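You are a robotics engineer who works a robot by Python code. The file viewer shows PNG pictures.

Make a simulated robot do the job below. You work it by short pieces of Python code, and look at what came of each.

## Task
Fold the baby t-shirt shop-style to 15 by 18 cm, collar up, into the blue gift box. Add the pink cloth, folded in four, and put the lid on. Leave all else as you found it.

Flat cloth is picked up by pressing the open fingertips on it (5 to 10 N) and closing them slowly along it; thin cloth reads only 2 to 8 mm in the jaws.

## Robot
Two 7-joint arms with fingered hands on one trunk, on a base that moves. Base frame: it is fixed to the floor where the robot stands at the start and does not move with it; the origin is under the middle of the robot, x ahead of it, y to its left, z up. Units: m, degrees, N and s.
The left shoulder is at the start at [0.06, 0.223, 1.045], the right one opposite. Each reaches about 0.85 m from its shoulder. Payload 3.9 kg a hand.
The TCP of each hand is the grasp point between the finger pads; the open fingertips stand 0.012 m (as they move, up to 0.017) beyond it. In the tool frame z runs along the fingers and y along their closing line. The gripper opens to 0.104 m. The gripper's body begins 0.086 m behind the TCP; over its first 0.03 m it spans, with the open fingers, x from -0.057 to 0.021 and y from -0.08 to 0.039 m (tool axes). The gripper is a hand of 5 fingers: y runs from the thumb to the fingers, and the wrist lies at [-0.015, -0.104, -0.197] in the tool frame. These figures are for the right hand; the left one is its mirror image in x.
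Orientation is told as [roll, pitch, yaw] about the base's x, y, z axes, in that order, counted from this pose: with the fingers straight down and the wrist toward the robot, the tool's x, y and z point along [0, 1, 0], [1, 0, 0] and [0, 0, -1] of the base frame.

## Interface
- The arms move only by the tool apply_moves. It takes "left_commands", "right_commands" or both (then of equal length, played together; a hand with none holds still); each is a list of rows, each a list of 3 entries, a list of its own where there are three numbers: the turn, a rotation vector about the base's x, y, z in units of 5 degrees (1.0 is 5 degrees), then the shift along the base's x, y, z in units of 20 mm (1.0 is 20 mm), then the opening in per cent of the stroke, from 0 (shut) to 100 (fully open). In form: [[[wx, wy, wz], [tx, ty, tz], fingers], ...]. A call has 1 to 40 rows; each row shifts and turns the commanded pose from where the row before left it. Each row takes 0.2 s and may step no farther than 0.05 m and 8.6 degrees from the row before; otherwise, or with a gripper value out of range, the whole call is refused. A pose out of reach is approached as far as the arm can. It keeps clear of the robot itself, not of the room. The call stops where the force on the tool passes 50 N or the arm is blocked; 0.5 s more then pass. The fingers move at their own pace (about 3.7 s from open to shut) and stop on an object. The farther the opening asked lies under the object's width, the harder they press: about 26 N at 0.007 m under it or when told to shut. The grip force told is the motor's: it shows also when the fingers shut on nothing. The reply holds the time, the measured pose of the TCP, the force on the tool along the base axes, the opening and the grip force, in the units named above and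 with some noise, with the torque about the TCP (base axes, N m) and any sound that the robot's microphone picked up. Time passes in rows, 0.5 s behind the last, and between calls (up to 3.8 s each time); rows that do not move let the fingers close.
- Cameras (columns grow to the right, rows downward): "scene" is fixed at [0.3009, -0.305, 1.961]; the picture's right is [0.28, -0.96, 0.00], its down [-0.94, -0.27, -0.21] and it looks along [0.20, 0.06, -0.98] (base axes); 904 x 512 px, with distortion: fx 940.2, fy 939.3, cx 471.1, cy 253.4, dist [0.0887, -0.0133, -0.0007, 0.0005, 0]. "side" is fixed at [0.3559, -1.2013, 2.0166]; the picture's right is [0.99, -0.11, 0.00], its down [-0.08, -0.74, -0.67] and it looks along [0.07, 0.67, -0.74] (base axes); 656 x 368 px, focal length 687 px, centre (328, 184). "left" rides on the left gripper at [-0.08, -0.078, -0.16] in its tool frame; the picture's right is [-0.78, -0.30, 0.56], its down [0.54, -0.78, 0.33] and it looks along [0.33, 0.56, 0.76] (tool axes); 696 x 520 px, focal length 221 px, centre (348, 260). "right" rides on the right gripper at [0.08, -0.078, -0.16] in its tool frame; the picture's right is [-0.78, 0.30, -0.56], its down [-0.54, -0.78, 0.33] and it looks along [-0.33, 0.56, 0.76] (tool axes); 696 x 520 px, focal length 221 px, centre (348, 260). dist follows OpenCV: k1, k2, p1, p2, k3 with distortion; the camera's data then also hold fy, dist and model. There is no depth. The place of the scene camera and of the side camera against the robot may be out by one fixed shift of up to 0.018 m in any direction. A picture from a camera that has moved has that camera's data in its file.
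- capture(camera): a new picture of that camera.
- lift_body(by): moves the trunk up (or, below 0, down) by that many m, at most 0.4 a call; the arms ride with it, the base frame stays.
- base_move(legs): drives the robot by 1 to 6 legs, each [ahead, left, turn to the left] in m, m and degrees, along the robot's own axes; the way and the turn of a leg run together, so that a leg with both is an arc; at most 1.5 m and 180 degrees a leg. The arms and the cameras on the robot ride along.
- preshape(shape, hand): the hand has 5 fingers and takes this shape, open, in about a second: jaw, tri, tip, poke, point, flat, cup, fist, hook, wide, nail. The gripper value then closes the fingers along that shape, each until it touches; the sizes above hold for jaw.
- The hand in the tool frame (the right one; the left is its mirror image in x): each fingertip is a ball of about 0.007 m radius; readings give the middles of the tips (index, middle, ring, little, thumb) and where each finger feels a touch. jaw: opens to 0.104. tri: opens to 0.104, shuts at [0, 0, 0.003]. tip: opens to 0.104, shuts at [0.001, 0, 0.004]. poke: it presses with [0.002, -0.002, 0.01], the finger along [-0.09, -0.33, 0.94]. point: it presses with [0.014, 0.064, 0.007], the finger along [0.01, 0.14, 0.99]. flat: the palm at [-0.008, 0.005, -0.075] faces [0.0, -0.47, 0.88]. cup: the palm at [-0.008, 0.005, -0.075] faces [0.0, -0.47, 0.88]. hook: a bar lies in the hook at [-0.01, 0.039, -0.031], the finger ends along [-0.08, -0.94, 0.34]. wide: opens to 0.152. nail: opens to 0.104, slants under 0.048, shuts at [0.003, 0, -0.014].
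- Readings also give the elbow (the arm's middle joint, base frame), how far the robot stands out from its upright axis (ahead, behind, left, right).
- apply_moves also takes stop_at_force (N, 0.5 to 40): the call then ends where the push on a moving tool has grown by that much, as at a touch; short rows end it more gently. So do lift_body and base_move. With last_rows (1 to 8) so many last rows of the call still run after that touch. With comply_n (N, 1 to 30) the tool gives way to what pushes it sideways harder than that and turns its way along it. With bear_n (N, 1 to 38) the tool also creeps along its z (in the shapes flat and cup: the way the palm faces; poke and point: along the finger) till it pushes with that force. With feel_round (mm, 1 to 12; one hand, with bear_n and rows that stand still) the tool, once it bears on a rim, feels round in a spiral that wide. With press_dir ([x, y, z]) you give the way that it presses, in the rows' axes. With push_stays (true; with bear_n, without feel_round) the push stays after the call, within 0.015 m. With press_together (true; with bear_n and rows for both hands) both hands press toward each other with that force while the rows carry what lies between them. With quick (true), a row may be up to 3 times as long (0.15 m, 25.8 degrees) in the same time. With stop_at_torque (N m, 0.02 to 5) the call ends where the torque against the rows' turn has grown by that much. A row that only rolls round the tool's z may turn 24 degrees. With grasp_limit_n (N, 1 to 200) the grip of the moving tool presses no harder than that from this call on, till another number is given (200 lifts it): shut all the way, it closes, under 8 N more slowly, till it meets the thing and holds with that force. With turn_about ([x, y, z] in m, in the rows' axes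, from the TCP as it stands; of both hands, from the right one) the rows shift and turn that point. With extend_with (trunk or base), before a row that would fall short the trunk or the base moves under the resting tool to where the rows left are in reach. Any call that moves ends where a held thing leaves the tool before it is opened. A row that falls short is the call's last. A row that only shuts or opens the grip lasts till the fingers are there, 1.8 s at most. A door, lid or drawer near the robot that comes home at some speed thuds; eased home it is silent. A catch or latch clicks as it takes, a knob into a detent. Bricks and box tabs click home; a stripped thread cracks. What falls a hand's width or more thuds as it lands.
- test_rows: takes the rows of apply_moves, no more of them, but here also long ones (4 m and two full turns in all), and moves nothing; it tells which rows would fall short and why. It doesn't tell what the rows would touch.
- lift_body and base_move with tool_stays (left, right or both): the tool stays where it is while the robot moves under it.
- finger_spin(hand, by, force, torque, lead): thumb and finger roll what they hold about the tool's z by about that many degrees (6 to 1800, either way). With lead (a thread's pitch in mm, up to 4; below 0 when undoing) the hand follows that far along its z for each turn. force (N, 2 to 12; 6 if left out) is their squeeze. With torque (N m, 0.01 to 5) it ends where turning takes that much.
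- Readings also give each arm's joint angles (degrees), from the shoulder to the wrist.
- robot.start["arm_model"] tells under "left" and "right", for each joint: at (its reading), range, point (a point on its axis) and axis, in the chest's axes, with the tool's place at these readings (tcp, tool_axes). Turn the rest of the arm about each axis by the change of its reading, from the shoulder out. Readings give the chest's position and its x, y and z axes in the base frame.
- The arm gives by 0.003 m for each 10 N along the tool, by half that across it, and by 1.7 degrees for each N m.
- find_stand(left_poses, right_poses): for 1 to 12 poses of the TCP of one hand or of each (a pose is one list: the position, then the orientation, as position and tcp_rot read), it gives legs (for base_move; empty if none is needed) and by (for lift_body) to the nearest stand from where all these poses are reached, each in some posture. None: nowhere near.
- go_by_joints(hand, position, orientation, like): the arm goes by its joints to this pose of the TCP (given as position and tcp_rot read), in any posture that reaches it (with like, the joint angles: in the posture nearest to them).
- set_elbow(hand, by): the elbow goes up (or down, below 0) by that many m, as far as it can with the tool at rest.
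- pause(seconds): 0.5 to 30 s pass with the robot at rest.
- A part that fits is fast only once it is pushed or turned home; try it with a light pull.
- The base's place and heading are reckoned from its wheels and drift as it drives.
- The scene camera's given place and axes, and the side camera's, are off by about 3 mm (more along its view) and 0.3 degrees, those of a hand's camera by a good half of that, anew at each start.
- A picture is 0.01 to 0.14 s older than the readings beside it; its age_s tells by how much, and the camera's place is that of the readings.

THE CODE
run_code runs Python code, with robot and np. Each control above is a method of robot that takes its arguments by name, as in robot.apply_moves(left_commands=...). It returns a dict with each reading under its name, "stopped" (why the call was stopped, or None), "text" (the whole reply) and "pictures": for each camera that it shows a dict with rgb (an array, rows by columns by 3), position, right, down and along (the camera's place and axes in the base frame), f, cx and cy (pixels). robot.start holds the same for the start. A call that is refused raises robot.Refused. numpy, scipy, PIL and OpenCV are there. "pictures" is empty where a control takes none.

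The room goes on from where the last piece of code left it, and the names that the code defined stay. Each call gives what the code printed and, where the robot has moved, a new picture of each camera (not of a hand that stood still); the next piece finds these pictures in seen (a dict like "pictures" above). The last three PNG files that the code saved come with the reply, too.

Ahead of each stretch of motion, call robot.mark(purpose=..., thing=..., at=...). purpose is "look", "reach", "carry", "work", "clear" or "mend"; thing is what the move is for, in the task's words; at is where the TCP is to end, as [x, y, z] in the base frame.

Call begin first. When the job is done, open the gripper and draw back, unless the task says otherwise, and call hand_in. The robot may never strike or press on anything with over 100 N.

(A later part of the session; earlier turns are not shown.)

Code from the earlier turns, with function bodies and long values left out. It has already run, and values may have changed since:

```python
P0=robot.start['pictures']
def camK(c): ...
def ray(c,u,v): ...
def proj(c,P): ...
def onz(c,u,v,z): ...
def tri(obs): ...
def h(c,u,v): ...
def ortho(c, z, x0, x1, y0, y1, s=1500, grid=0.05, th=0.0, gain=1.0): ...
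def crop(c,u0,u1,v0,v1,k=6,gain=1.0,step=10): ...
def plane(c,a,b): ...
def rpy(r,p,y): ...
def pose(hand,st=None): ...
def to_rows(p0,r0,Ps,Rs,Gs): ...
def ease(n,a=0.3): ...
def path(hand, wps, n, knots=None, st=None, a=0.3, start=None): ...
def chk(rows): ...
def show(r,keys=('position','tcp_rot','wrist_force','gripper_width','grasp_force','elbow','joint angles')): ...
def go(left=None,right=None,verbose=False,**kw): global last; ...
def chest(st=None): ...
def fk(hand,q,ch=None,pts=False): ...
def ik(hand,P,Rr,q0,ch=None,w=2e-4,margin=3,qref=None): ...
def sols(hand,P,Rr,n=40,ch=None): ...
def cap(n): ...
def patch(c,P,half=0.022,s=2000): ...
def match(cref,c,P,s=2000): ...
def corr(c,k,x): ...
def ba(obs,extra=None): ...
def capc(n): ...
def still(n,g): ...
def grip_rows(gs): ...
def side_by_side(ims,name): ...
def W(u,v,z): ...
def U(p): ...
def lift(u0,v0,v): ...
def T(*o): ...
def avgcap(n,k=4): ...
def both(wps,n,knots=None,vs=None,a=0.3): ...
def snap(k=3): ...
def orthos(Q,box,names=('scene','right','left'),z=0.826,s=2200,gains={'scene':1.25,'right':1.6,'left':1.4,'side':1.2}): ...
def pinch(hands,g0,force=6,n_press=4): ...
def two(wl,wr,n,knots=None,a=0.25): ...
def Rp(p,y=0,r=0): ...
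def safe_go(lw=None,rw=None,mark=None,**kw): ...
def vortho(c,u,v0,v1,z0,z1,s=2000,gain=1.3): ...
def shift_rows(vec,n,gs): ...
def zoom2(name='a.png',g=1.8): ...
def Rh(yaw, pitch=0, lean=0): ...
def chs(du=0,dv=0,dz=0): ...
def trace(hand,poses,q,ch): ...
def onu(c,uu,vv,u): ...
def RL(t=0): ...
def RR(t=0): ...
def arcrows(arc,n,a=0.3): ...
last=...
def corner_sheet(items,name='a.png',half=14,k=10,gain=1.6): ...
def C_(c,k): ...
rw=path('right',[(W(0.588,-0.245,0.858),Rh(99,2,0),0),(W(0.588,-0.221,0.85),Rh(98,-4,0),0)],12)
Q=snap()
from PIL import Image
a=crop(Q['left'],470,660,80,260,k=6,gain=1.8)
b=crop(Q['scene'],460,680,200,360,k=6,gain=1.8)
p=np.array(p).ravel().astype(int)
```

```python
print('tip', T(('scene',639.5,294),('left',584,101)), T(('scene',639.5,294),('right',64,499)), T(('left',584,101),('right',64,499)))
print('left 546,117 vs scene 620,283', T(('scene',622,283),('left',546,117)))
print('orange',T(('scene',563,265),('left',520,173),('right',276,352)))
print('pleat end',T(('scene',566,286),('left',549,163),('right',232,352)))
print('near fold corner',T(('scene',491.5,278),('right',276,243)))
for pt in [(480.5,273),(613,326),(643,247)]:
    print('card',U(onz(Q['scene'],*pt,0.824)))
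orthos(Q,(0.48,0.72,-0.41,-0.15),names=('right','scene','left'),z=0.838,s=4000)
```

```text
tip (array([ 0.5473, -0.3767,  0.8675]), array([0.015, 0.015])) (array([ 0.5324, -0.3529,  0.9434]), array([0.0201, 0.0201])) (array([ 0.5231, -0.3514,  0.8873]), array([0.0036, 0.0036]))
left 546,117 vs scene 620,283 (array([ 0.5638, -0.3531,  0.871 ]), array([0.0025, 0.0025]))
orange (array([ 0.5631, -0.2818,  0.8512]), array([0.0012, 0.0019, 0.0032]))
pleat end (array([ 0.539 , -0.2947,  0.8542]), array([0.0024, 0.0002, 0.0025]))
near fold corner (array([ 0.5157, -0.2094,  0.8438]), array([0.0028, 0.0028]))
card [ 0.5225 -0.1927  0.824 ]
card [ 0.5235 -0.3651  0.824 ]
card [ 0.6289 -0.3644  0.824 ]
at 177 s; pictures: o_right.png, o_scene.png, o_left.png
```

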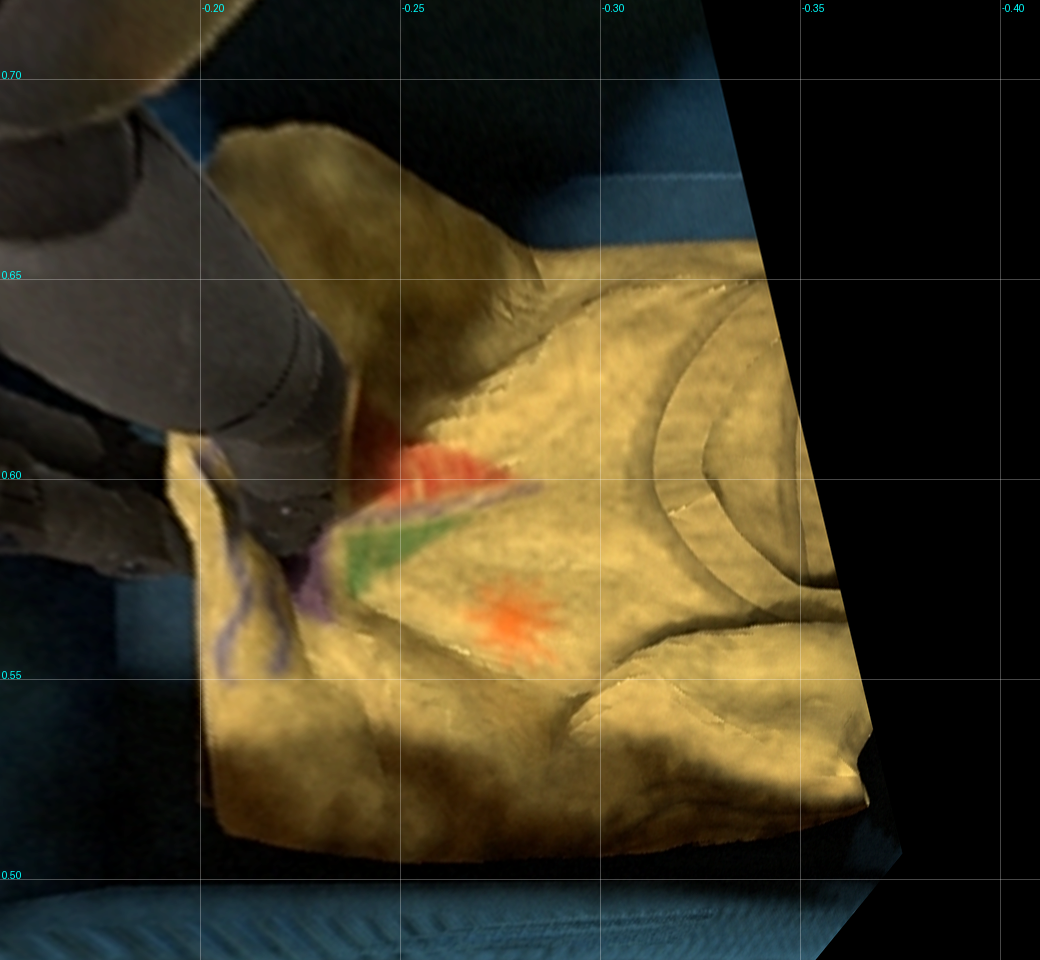

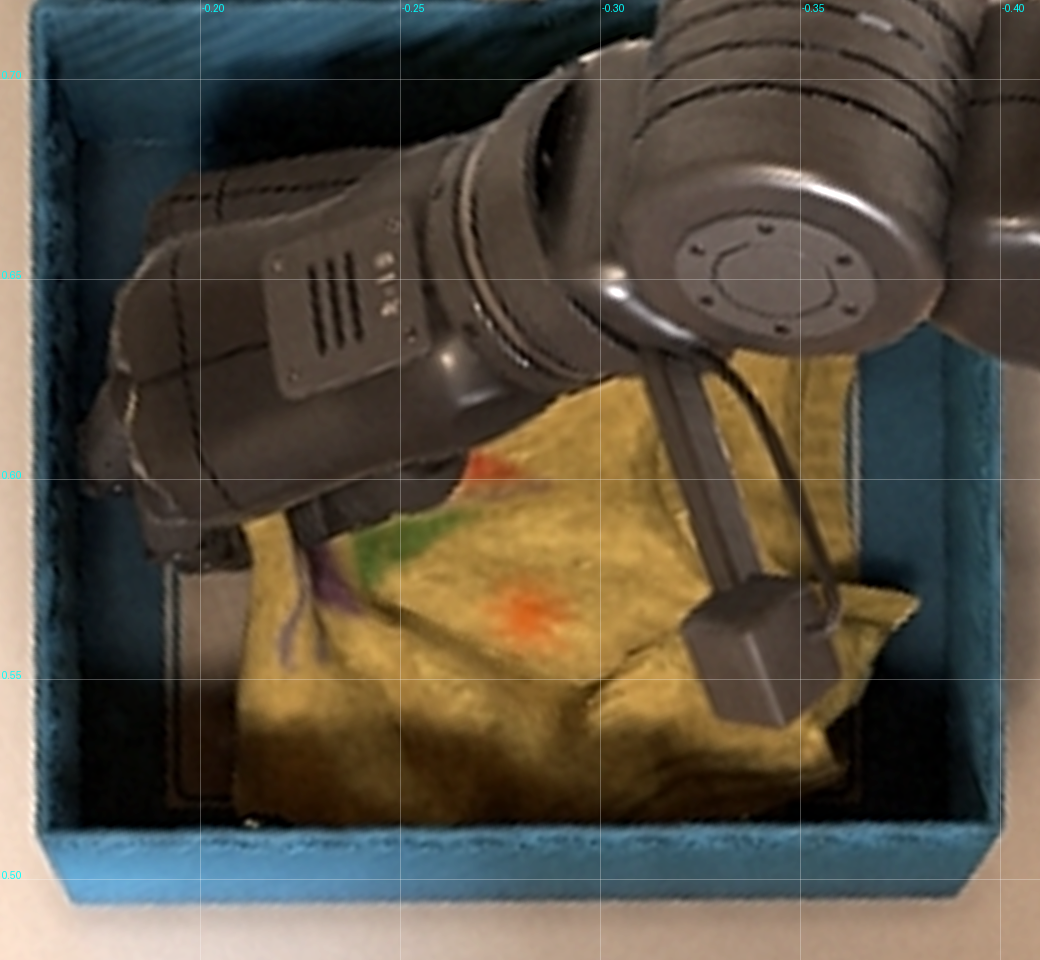

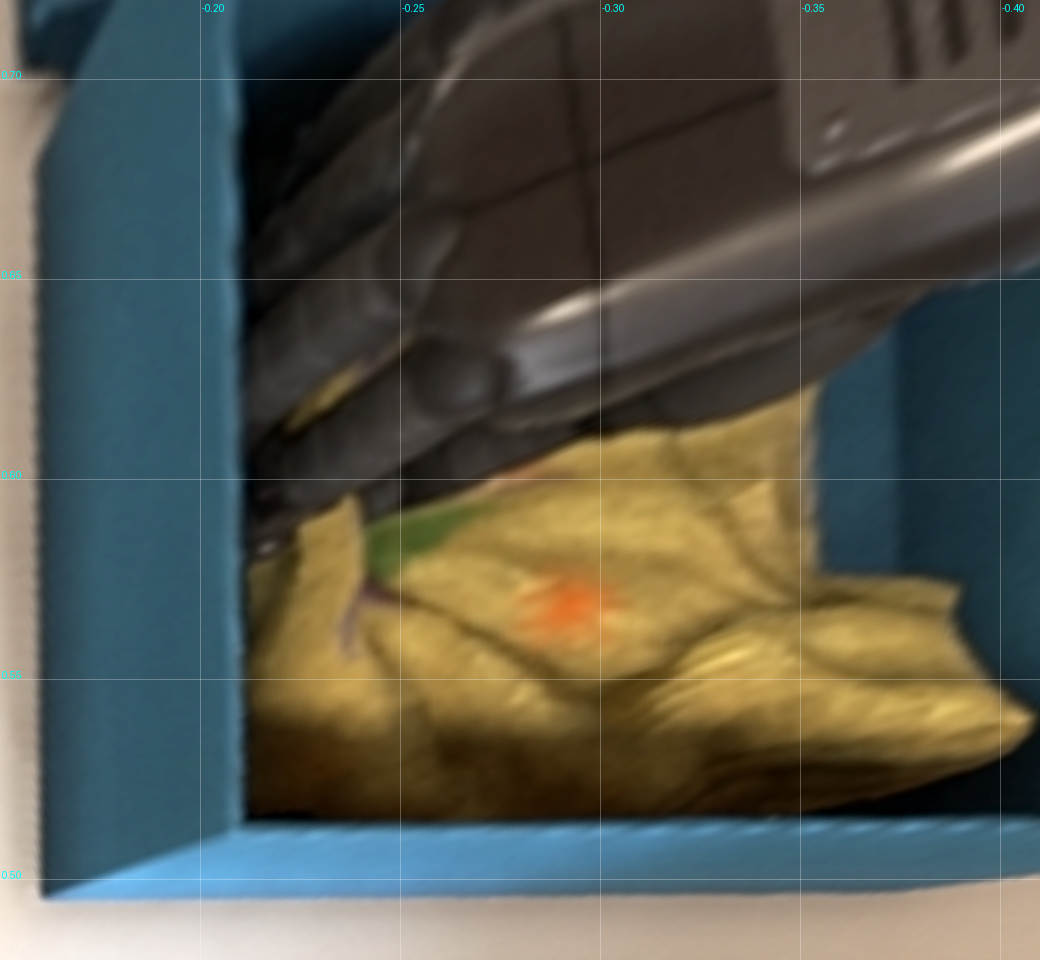

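```python
Q_hold=Q
rows=path('right',[(W(0.589,-0.223,0.846),None,8),(W(0.590,-0.235,0.850),None,36),(W(0.591,-0.238,0.868),None,42),(W(0.592,-0.245,0.915),None,42)],14,knots=[0,0.15,0.5,0.7,1],a=0.15)
r=safe_go(None,rows,('clear','baby t-shirt',W(0.592,-0.245,0.915)))
Q=snap()
orthos(Q,(0.48,0.72,-0.41,-0.15),names=('right','scene','left'),z=0.838,s=4000)
```

```text
t 179.9 stopped None
  left {'position': [0.5783, -0.0954, 1.0001], 'tcp_rot': [1.9, -7.5, -41.6], 'wrist_force': [0.0, 0.2, 0.1], 'gripper_width': 0.0413, 'grasp_force': 0.1, 'elbow': [0.22, 0.095, 1.078], 'joint angles': [117.4, 76.6, -85.8, 100.3, 109.1, -66.9, -17.6]}
  right {'position': [0.5614, -0.3092, 0.9146], 'tcp_rot': [0.5, -4.1, 91.5], 'wrist_force': [0.1, -0.3, -0.2], 'gripper_width': 0.0416, 'grasp_force': 0.1, 'elbow': [0.461, -0.703, 1.052], 'joint angles': [99.9, 10.4, -79.5, 80.7, 104.2, -62.1, -23.5]}
at 180 s; pictures: scene, right, side, o_right.png, o_scene.png, o_left.png
```

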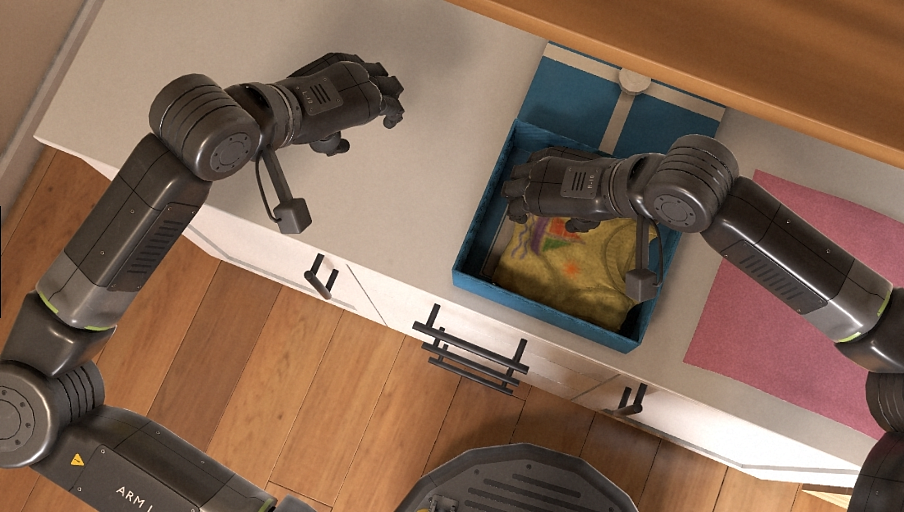

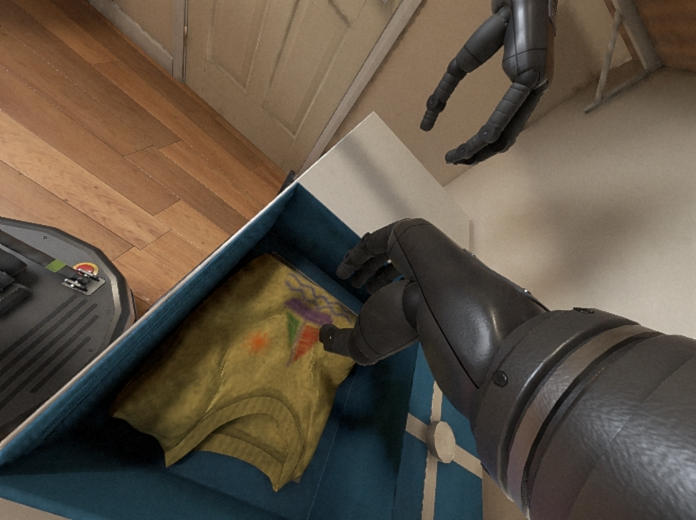

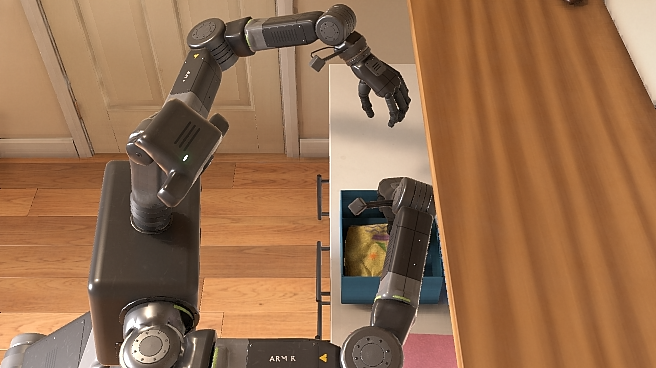

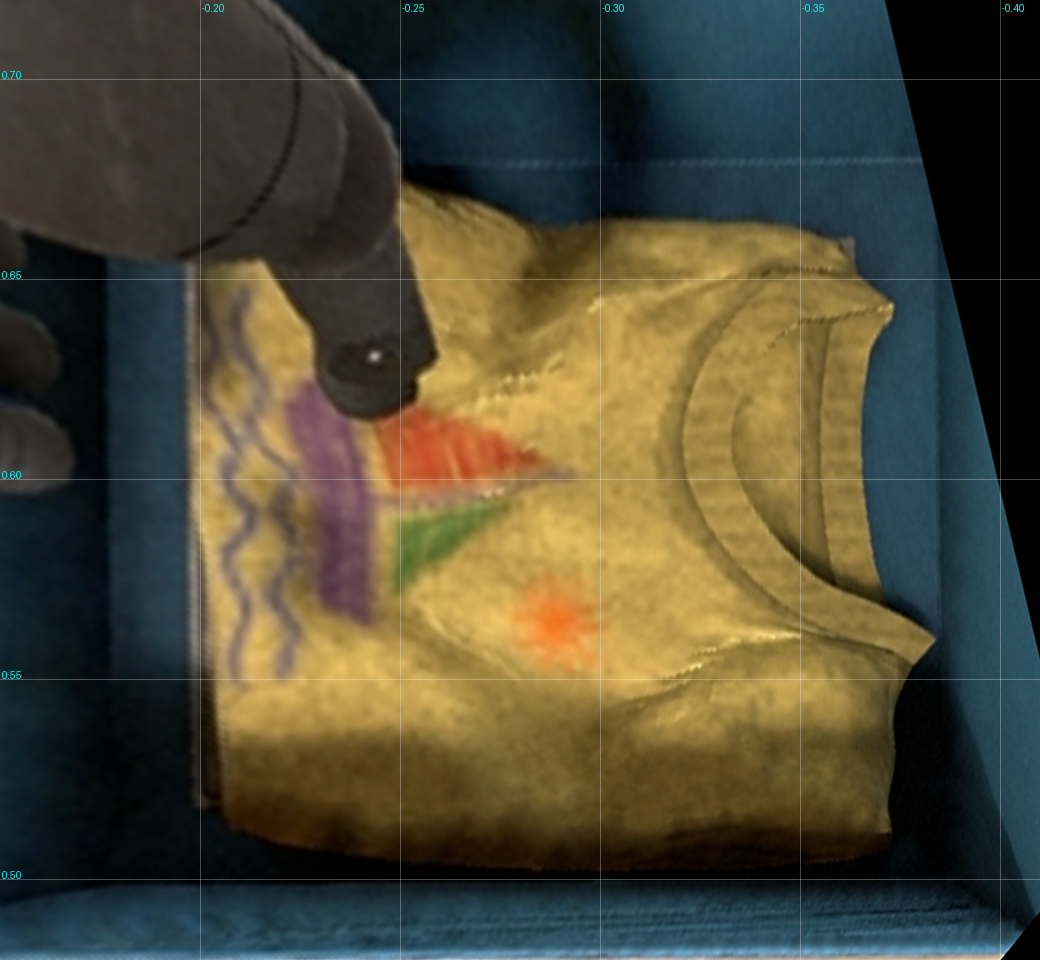

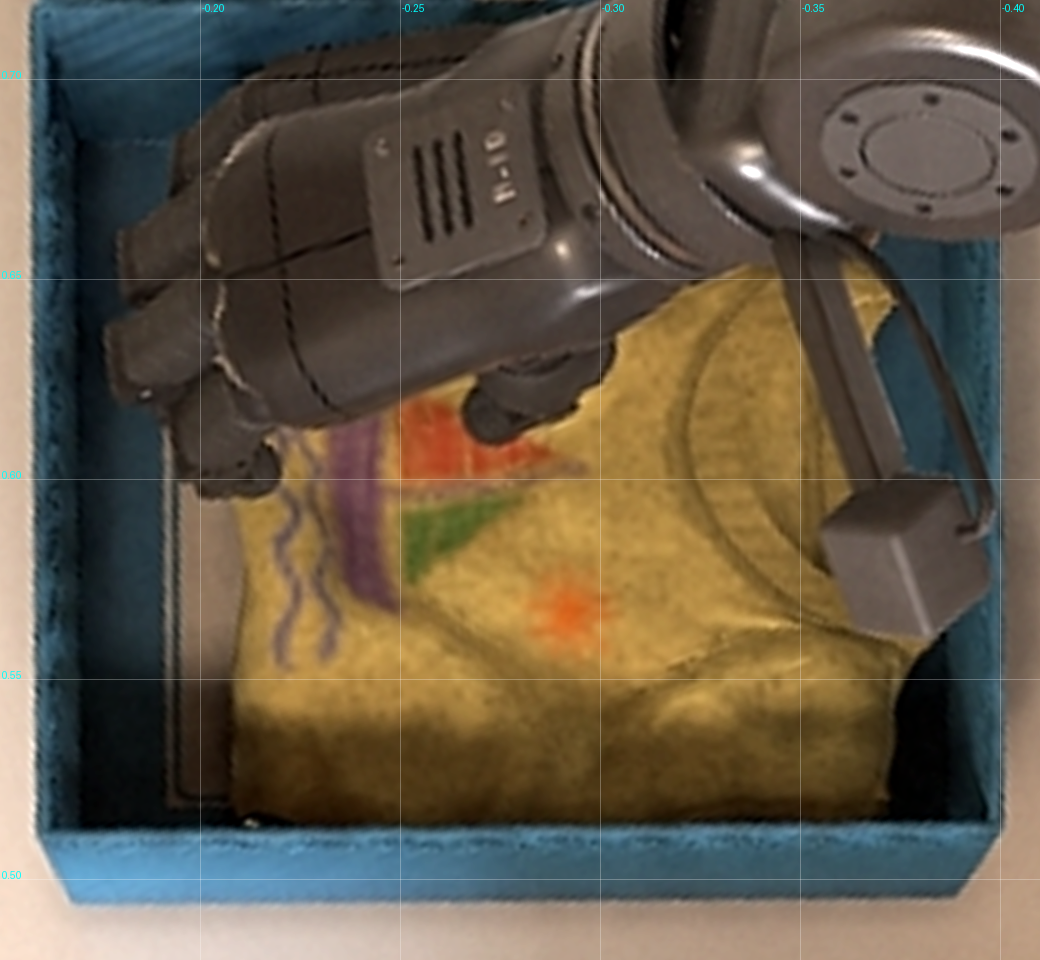

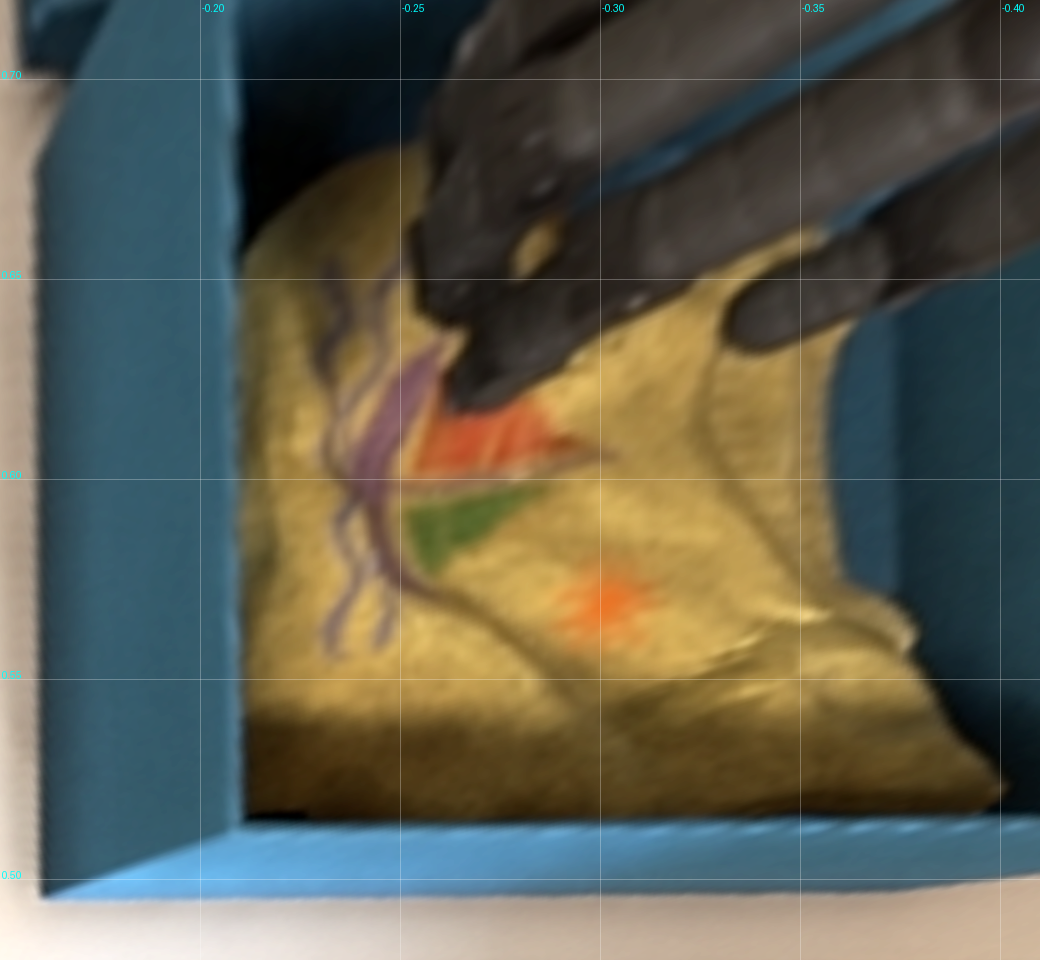

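```python
crop(Q['right'],100,380,230,510,k=4,gain=1.9).save('r.png')
crop(Q['left'],440,620,90,250,k=6,gain=1.8).save('l.png')
crop(Q['scene'],470,670,190,350,k=6,gain=1.8).save('s.png')
```

```text
at 180 s; pictures: r.png, l.png, s.png
```

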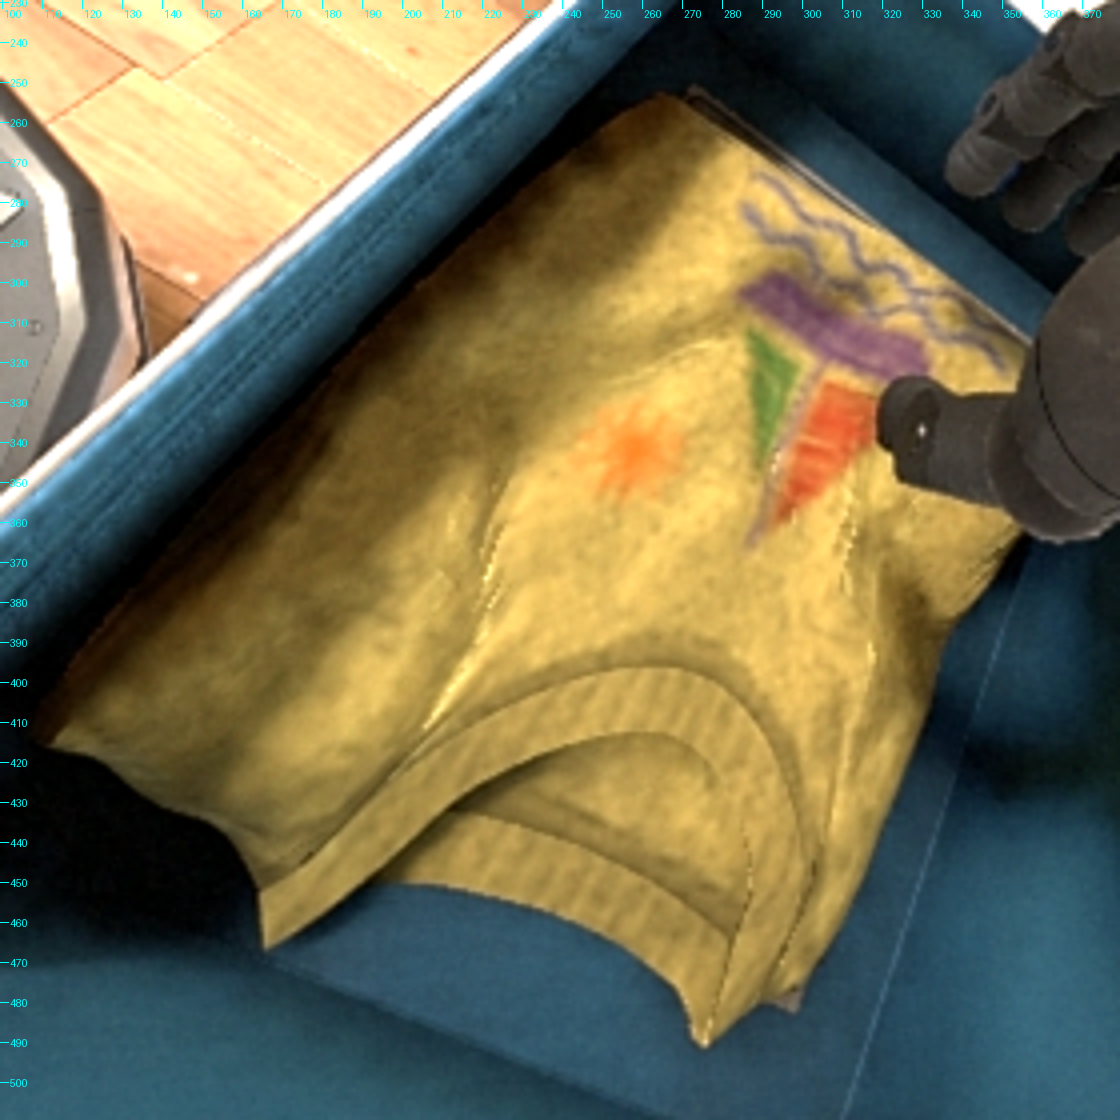

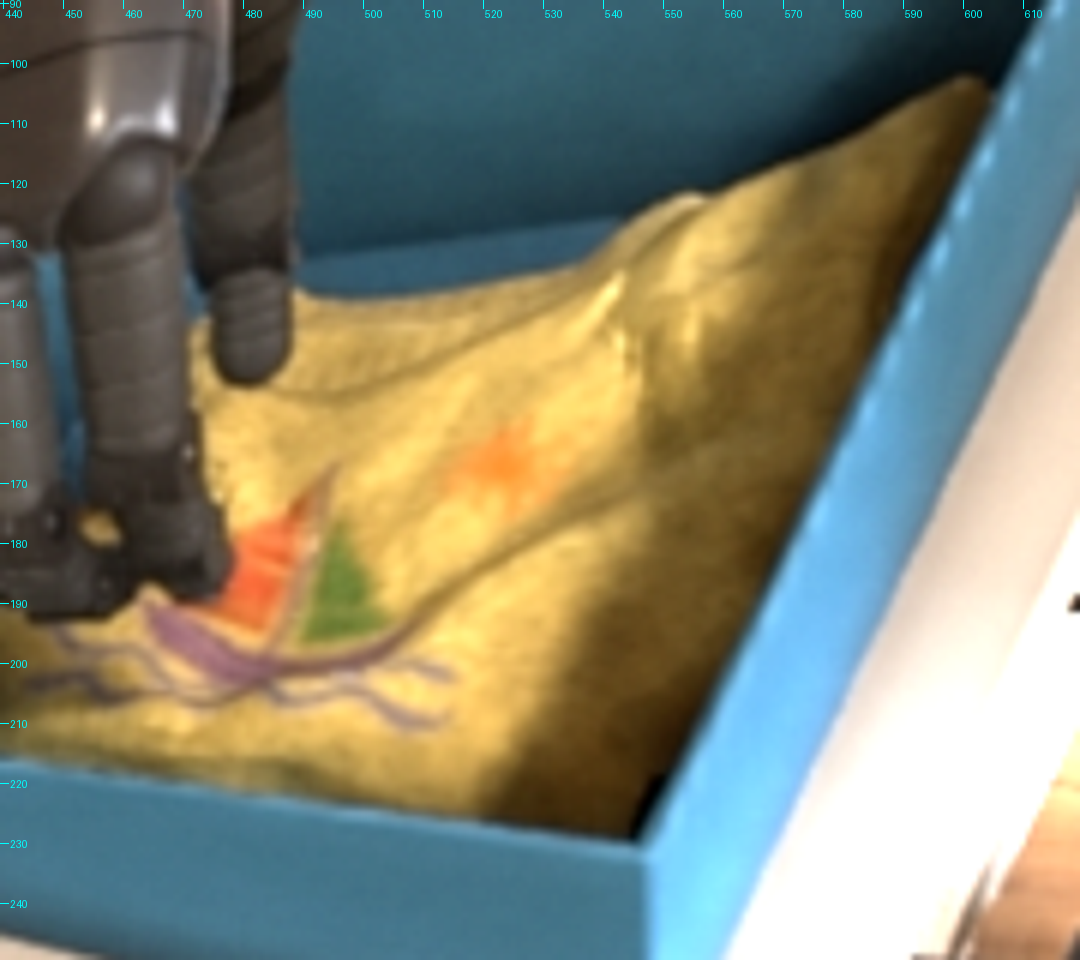

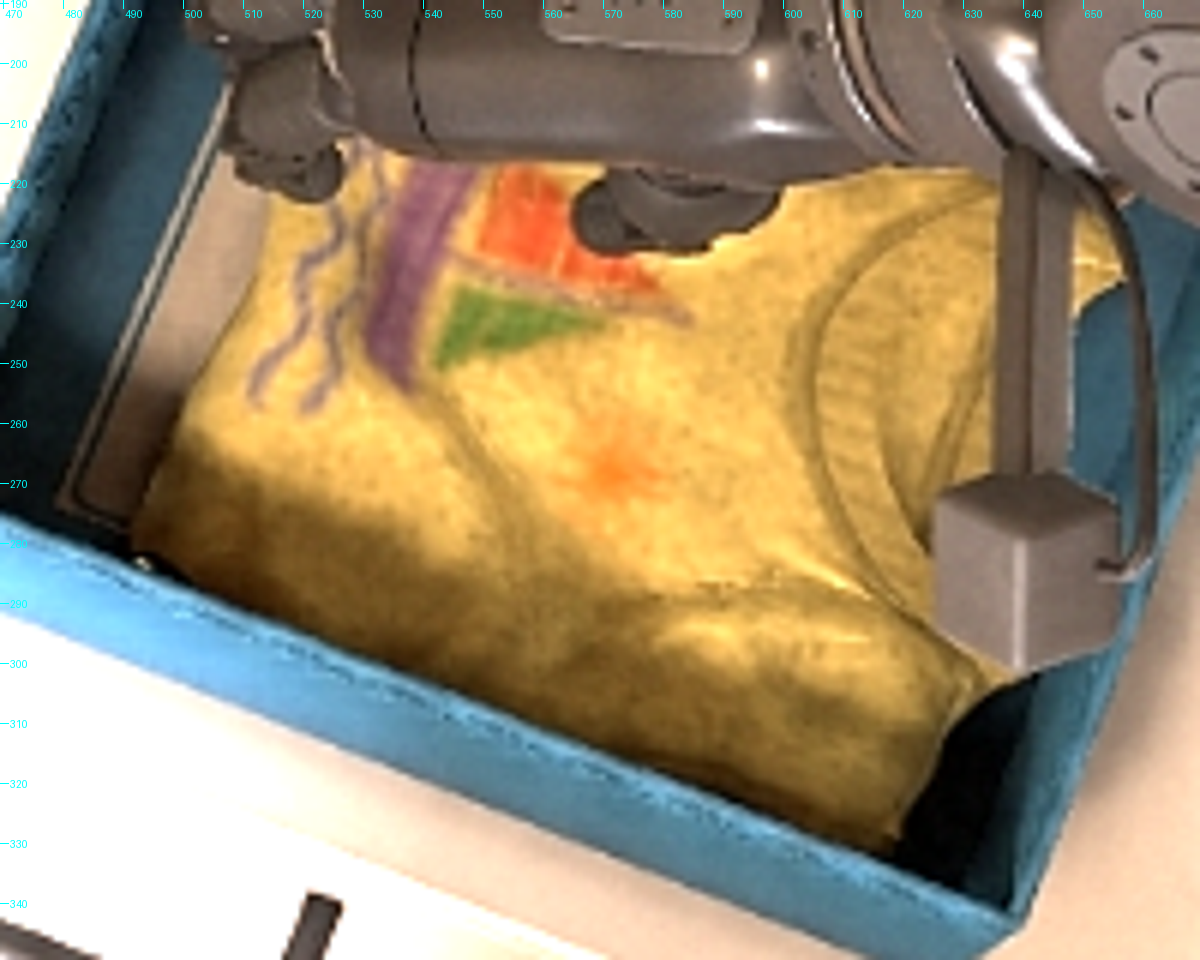

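```python
print('near shoulder corner',T(('left',601,102.5),('right',111,415.5)),T(('left',601,102.5),('right',111,415.5),('scene',619,325)))
print('near neck pt',T(('left',554,122),('right',165,466)))
print('sun',T(('left',523,167),('right',258,342),('scene',572,268)))
print('mast top',T(('left',496,167),('right',287,365),('scene',584,243)))
print('wave end1',T(('left',514,209),('right',288,273),('scene',512,257)))
print('wave end2',T(('left',515,202),('right',285,281),('scene',520,258)))
print('wave far end',T(('left',448,194),('right',350,321)))
print('wave far end b',T(('left',445,204),('right',352,315)))
print('hull far',T(('left',463,190),('right',331,323)))
print('near fold corner',T(('scene',491.5,277),('right',265,253)))
print('far neck',T(('scene',657,236),('right',275,491)))
print('collar front',T(('scene',605.5,250),('right',272,397)))
```

```text
near shoulder corner (array([ 0.5146, -0.3687,  0.866 ]), array([0.0015, 0.0015])) (array([ 0.5161, -0.3676,  0.8679]), array([0.0011, 0.0031, 0.0032]))
near neck pt (array([ 0.5615, -0.3845,  0.8326]), array([0.0014, 0.0014]))
sun (array([ 0.5642, -0.2923,  0.8509]), array([0.0012, 0.0021, 0.0012]))
mast top (array([ 0.599 , -0.2949,  0.8485]), array([0.0006, 0.0014, 0.0009]))
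wave end1 (array([ 0.5477, -0.222 ,  0.8593]), array([0.0012, 0.0019, 0.0008]))
wave end2 (array([ 0.5501, -0.2315,  0.8597]), array([0.0012, 0.002 , 0.0007]))
wave far end (array([ 0.6326, -0.2284,  0.8704]), array([0.0022, 0.0022]))
wave far end b (array([ 0.6352, -0.2164,  0.8624]), array([0.0012, 0.0012]))
hull far (array([ 0.6163, -0.2407,  0.8647]), array([0.003, 0.003]))
near fold corner (array([ 0.5166, -0.2093,  0.8434]), array([0.0032, 0.0032]))
far neck (array([ 0.6463, -0.3745,  0.8313]), array([0.0002, 0.0002]))
collar front (array([ 0.6018, -0.322 ,  0.8444]), array([0.0009, 0.0009]))
at 180 s; pictures: none, as the robot has not moved
```

```python
for hd in('left','right'):
    m=robot.start['arm_model'][hd]
    print(hd,m)
print(last['chest position'],last['chest axes'],last['stands out'],last['robot x, y, heading'])
orthos(Q,(0.46,0.93,-0.80,-0.38),names=('scene','side'),z=0.822,s=2200)
```

```text
left {'at': [122.56, 5.57, -81.16, 89.23, 75.44, -96.96, 81.65], 'range': [[-66.0, 170.0], [-23.0, 147.0], [-147.0, 147.0], [2.0, 144.0], [-164.0, 164.0], [-115.0, 115.0], [-172.0, 172.0]], 'point': [[0.0392, 0.1556, 0.0002], [0.0392, 0.2251, 0.0001], [0.1216, 0.2347, 0.0528], [0.3139, 0.2375, 0.1794], [0.3315, 0.1447, 0.2084], [0.3333, -0.0572, 0.2475], [0.3736, -0.0573, 0.2101]], 'axis': [[-0.0003, -1.0, 0.0019], [-0.5388, 0.0018, 0.8424], [-0.8385, -0.0979, -0.5361], [0.5449, -0.1546, -0.8241], [-0.009, 0.9817, -0.1902], [-0.6745, -0.1464, -0.7237], [-0.7317, 0.0019, 0.6816]], 'slides': [False, False, False, False, False, False, False], 'tcp': [0.4705, -0.0726, 0.0715], 'tool_axes': [[0.0007, 1.0, -0.0021], [0.9847, -0.0003, 0.1742], [0.1742, -0.0022, -0.9847]]}
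right {'at': [49.45, 126.9, -8.11, 128.26, 118.26, -64.75, 28.26], 'range': [[-66.0, 170.0], [-23.0, 147.0], [-147.0, 147.0], [2.0, 144.0], [-164.0, 164.0], [-115.0, 115.0], [-172.0, 172.0]], 'point': [[0.0391, -0.1515, 0.0008], [0.0391, -0.221, 0.0009], [-0.0058, -0.2995, 0.0394], [-0.096, -0.4844, 0.1428], [-0.0114, -0.4565, 0.1855], [0.1644, -0.3683, 0.2454], [0.2047, -0.3683, 0.2079]], 'axis': [[-0.0003, -1.0, 0.0019], [-0.6495, -0.0012, -0.7604], [-0.4568, -0.7988, 0.3915], [-0.5101, 0.5958, 0.6203], [0.8551, 0.4289, 0.2912], [0.3231, -0.8802, 0.3478], [0.7315, -0.0009, -0.6818]], 'slides': [False, False, False, False, False, False, False], 'tcp': [0.3016, -0.3535, 0.0693], 'tool_axes': [[-0.0003, 1.0, -0.0016], [0.9848, 0.0006, 0.1739], [0.1739, -0.0015, -0.9848]]}
[0.0962, -0.4405, 1.0539] [[0.985, 0.0069, -0.1725], [-0.0074, 1.0, -0.0021], [0.1725, 0.0033, 0.985]] [0.57, 0.42, 0.6, 0.33] [0.0707, -0.4377, 0.7]
at 180 s; pictures: o_scene.png, o_side.png
```

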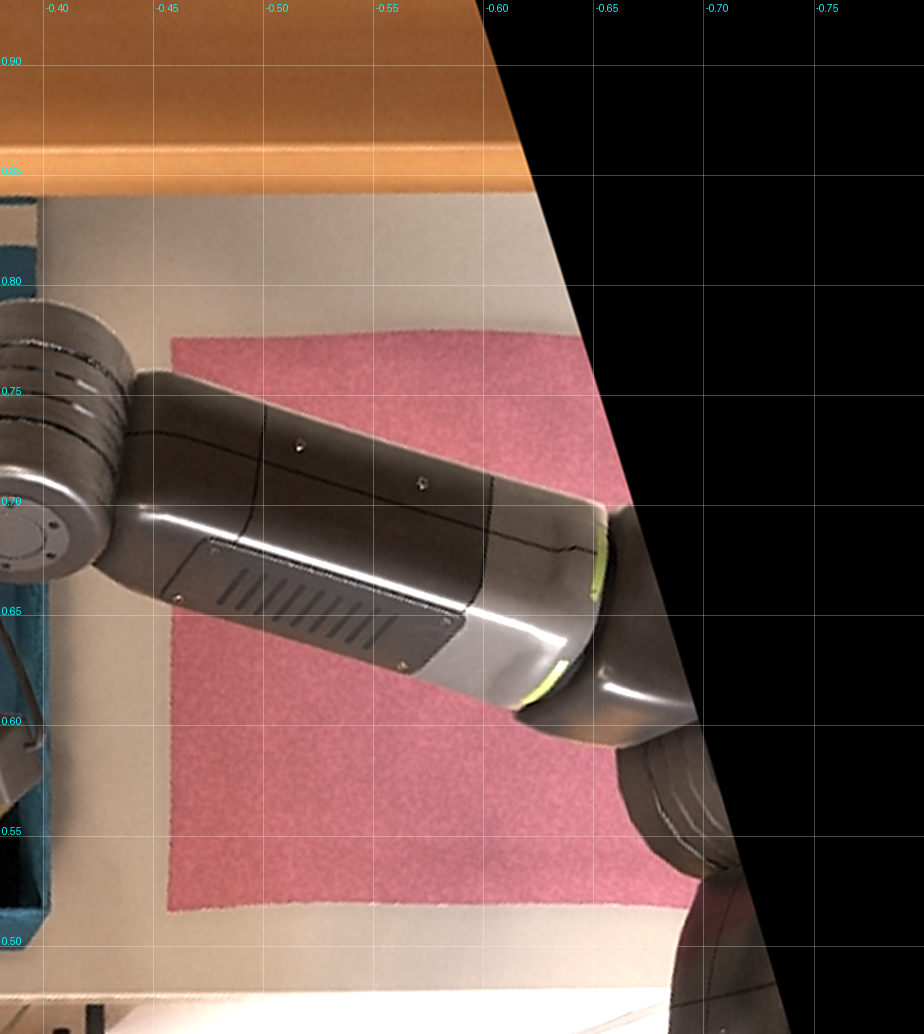

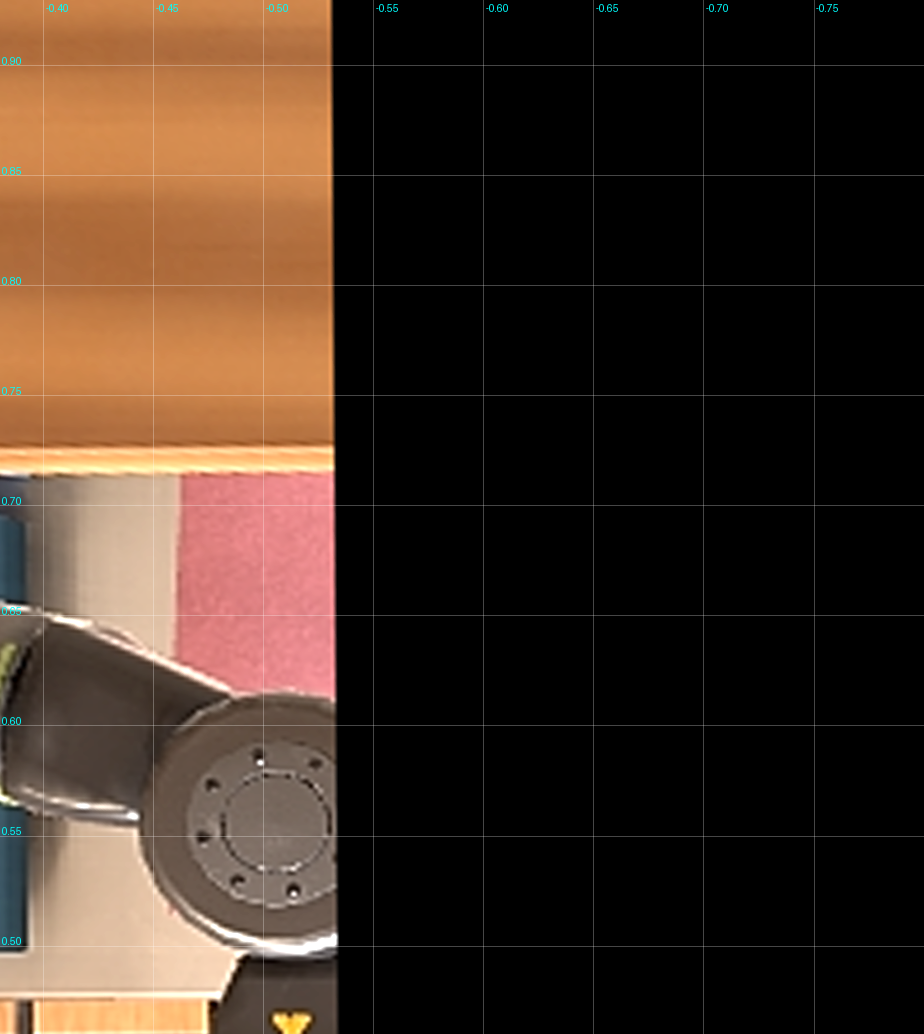

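```python
ql=last['left_joint angles'];qr=last['right_joint angles']
for name,ch in (('here',chs()),('right 0.15',chs(0,-0.15))):
    print(name)
    pl=[(W(0.68,-0.25,0.98),Rh(-20,-4,0)),(W(0.765,-0.475,0.835),Rh(-8,-2,0)),(W(0.65,-0.475,0.93),Rh(-8,-15,0)),(W(0.543,-0.475,0.845),Rh(-8,-25,0)),(W(0.58,-0.475,0.92),Rh(-50,-10,5)),(W(0.636,-0.47,0.835),Rh(-88,-2,12)),(W(0.636,-0.59,0.93),Rh(-88,10,12)),(W(0.636,-0.695,0.845),Rh(-88,15,12))]
    pr=[(W(0.68,-0.48,0.98),Rh(55,-4,0)),(W(0.765,-0.702,0.835),Rh(8,-2,0)),(W(0.65,-0.702,0.93),Rh(8,-15,0)),(W(0.543,-0.702,0.845),Rh(8,-25,0)),(W(0.53,-0.62,0.92),Rh(50,-10,5)),(W(0.53,-0.47,0.835),Rh(88,-2,12)),(W(0.53,-0.59,0.93),Rh(88,-10,12)),(W(0.53,-0.695,0.845),Rh(88,-15,12))]
    trace('left',pl,ql,ch);trace('right',pr,qr,ch)
```

```text
here
   left [ 0.68 -0.25  0.98] [117.  41. -90. 100.  81. -64.  37.] err 0.0 0.0 margin 44 elbow [0.38 0.03 1.12] wrist [ 0.57 -0.2   1.17]
   left [ 0.765 -0.475  0.835] [103.  -3. -99.  63.  63. -61.  62.] err 0.0 0.0 margin 20 elbow [ 0.48 -0.2   1.06] wrist [ 0.66 -0.44  1.03]
   left [ 0.65  -0.475  0.93 ] [113.   7. -95. 103.  50. -79.  88.] err 0.0 0.0 margin 30 elbow [ 0.47 -0.14  1.12] wrist [ 0.5  -0.44  1.09]
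   left [ 0.543 -0.475  0.845] [ 103.    2. -106.  125.   26.  -99.  112.] err 0.0 0.0 margin 16 elbow [ 0.48 -0.17  1.06] wrist [ 0.37 -0.44  0.98]
   left [ 0.58  -0.475  0.92 ] [111.  22. -94. 115.  60. -51.  50.] err 0.0 0.0 margin 29 elbow [ 0.45 -0.06  1.1 ] wrist [ 0.49 -0.36  1.09]
   left [ 0.636 -0.47   0.835] [ 94.  16. -85.  89.  90. -53. -29.] err 0.0 0.0 margin 39 elbow [ 0.46 -0.09  1.01] wrist [ 0.61 -0.36  1.03]
   left [ 0.636 -0.59   0.93 ] [109. -12. -84.  63.  94. -68. -22.] err 0.0 0.0 margin 11 elbow [ 0.48 -0.25  1.1 ] wrist [ 0.6  -0.52  1.14]
   left [ 0.636 -0.695  0.845] [100. -20. -90.  60.  84. -59. -16.] err 0.0488 6.5 margin 3 elbow [ 0.47 -0.29  1.05] wrist [ 0.58 -0.58  1.05]
   right [ 0.68 -0.48  0.98] [107.  46. -78. 100.  93. -65.   8.] err 0.0 0.0 margin 44 elbow [ 0.47 -0.83  1.08] wrist [ 0.62 -0.59  1.17]
   right [ 0.765 -0.702  0.835] [ 94.  63. -85.  95.  65. -56.  37.] err 0.0 0.0 margin 49 elbow [ 0.41 -0.9   1.03] wrist [ 0.66 -0.73  1.03]
   right [ 0.65  -0.702  0.93 ] [ 99.  85. -79. 128.  58. -60.  51.] err 0.0 0.0 margin 16 elbow [ 0.3  -0.96  1.05] wrist [ 0.5  -0.74  1.09]
   right [ 0.543 -0.702  0.845] [ 100.  105. -111.  141.   17.  -34.   71.] err 0.0374 4.1 margin 3 elbow [ 0.18 -0.97  1.04] wrist [ 0.4  -0.78  0.97]
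   right [ 0.53 -0.62  0.92] [116.  93. -95. 141.  89. -47.   6.] err 0.0001 0.0 margin 3 elbow [ 0.25 -0.97  1.05] wrist [ 0.44 -0.73  1.09]
   right [ 0.53  -0.47   0.835] [ 105.   56. -101.  131.   80.  -43.   -6.] err 0.0 0.0 margin 13 elbow [ 0.44 -0.88  1.06] wrist [ 0.5  -0.58  1.03]
   right [ 0.53 -0.59  0.93] [111.  83. -90. 128. 120. -54. -46.] err 0.0 0.0 margin 16 elbow [ 0.31 -0.95  1.06] wrist [ 0.5  -0.73  1.1 ]
   right [ 0.53  -0.695  0.845] [ 105.   97. -103.  117.  136.  -55.  -85.] err 0.0 0.0 margin 27 elbow [ 0.23 -0.97  1.04] wrist [ 0.51 -0.85  1.01]
right 0.15
   left [ 0.68 -0.25  0.98] [117.  57. -91.  93.  92. -62.  11.] err 0.0 0.0 margin 51 elbow [ 0.31 -0.06  1.1 ] wrist [ 0.57 -0.2   1.17]
   left [ 0.765 -0.475  0.835] [102.  20. -97.  80.  62. -59.  55.] err 0.0 0.0 margin 43 elbow [ 0.46 -0.22  1.06] wrist [ 0.66 -0.44  1.03]
   left [ 0.65  -0.475  0.93 ] [109.  34. -91. 118.  48. -73.  76.] err 0.0 0.0 margin 26 elbow [ 0.41 -0.15  1.09] wrist [ 0.5  -0.44  1.09]
   left [ 0.543 -0.475  0.845] [  95.   36. -103.  141.   14.  -88.   97.] err 0.0093 0.5 margin 3 elbow [ 0.41 -0.14  1.02] wrist [ 0.38 -0.44  0.98]
   left [ 0.58  -0.475  0.92 ] [101.  49. -83. 123.  74. -50.  23.] err 0.0 0.0 margin 21 elbow [ 0.36 -0.09  1.05] wrist [ 0.49 -0.36  1.09]
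   left [ 0.636 -0.47   0.835] [ 88.  37. -78.  96.  99. -59. -45.] err 0.0 0.0 margin 48 elbow [ 0.4  -0.14  1.  ] wrist [ 0.61 -0.36  1.03]
   left [ 0.636 -0.59   0.93 ] [106.  13. -81.  86.  95. -71. -24.] err 0.0 0.0 margin 36 elbow [ 0.47 -0.26  1.08] wrist [ 0.6  -0.52  1.14]
   left [ 0.636 -0.695  0.845] [101.  -6. -89.  71.  87. -66. -19.] err 0.0 0.0 margin 17 elbow [ 0.48 -0.37  1.05] wrist [ 0.6  -0.64  1.06]
   right [ 0.68 -0.48  0.98] [110.  23. -82.  89.  85. -63.  21.] err 0.0 0.0 margin 46 elbow [ 0.52 -0.86  1.1 ] wrist [ 0.62 -0.59  1.17]
   right [ 0.765 -0.702  0.835] [ 96.  45. -88.  96.  55. -65.  57.] err 0.0 0.0 margin 48 elbow [ 0.48 -0.98  1.03] wrist [ 0.66 -0.73  1.03]
   right [ 0.65  -0.702  0.93 ] [102.  57. -83. 131.  47. -80.  75.] err 0.0 0.0 margin 13 elbow [ 0.43 -1.03  1.06] wrist [ 0.5  -0.74  1.09]
   right [ 0.543 -0.702  0.845] [  91.   53. -101.  141.   14.  -86.   95.] err 0.0639 3.5 margin 3 elbow [ 0.45 -1.02  1.01] wrist [ 0.43 -0.72  0.97]
   right [ 0.53 -0.62  0.92] [108.  58. -88. 141.  62. -57.  49.] err 0.0066 0.9 margin 3 elbow [ 0.43 -1.04  1.08] wrist [ 0.45 -0.73  1.09]
   right [ 0.53  -0.47   0.835] [102.  26. -97. 118.  68. -48.  16.] err 0.0 0.0 margin 26 elbow [ 0.52 -0.88  1.06] wrist [ 0.5  -0.58  1.03]
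   right [ 0.53 -0.59  0.93] [106.  55. -84. 129.  94. -47. -10.] err 0.0 0.0 margin 15 elbow [ 0.44 -1.02  1.07] wrist [ 0.5  -0.73  1.1 ]
   right [ 0.53  -0.695  0.845] [ 90.  78. -88. 130. 111. -36. -50.] err 0.0 0.0 margin 14 elbow [ 0.33 -1.1   1.04] wrist [ 0.51 -0.85  1.01]
at 180 s; pictures: none, as the robot has not moved
```

```python
print(type(P0),P0.keys())
side_by_side([Image.fromarray(P0['right']['rgb']),Image.fromarray(P0['left']['rgb'])],'a.png')
side_by_side([crop(Q['left'],596,696,0,200,k=5,gain=1.0),crop(Q['scene'],704,904,362,512,k=5,gain=1.0)],'b.png')
Image.fromarray(P0['scene']['rgb']).save('c.png')
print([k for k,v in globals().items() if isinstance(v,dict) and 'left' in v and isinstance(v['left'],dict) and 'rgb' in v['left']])
```

```text
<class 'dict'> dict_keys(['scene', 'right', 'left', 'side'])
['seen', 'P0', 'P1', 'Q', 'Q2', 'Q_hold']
at 180 s; pictures: a.png, b.png, c.png
```

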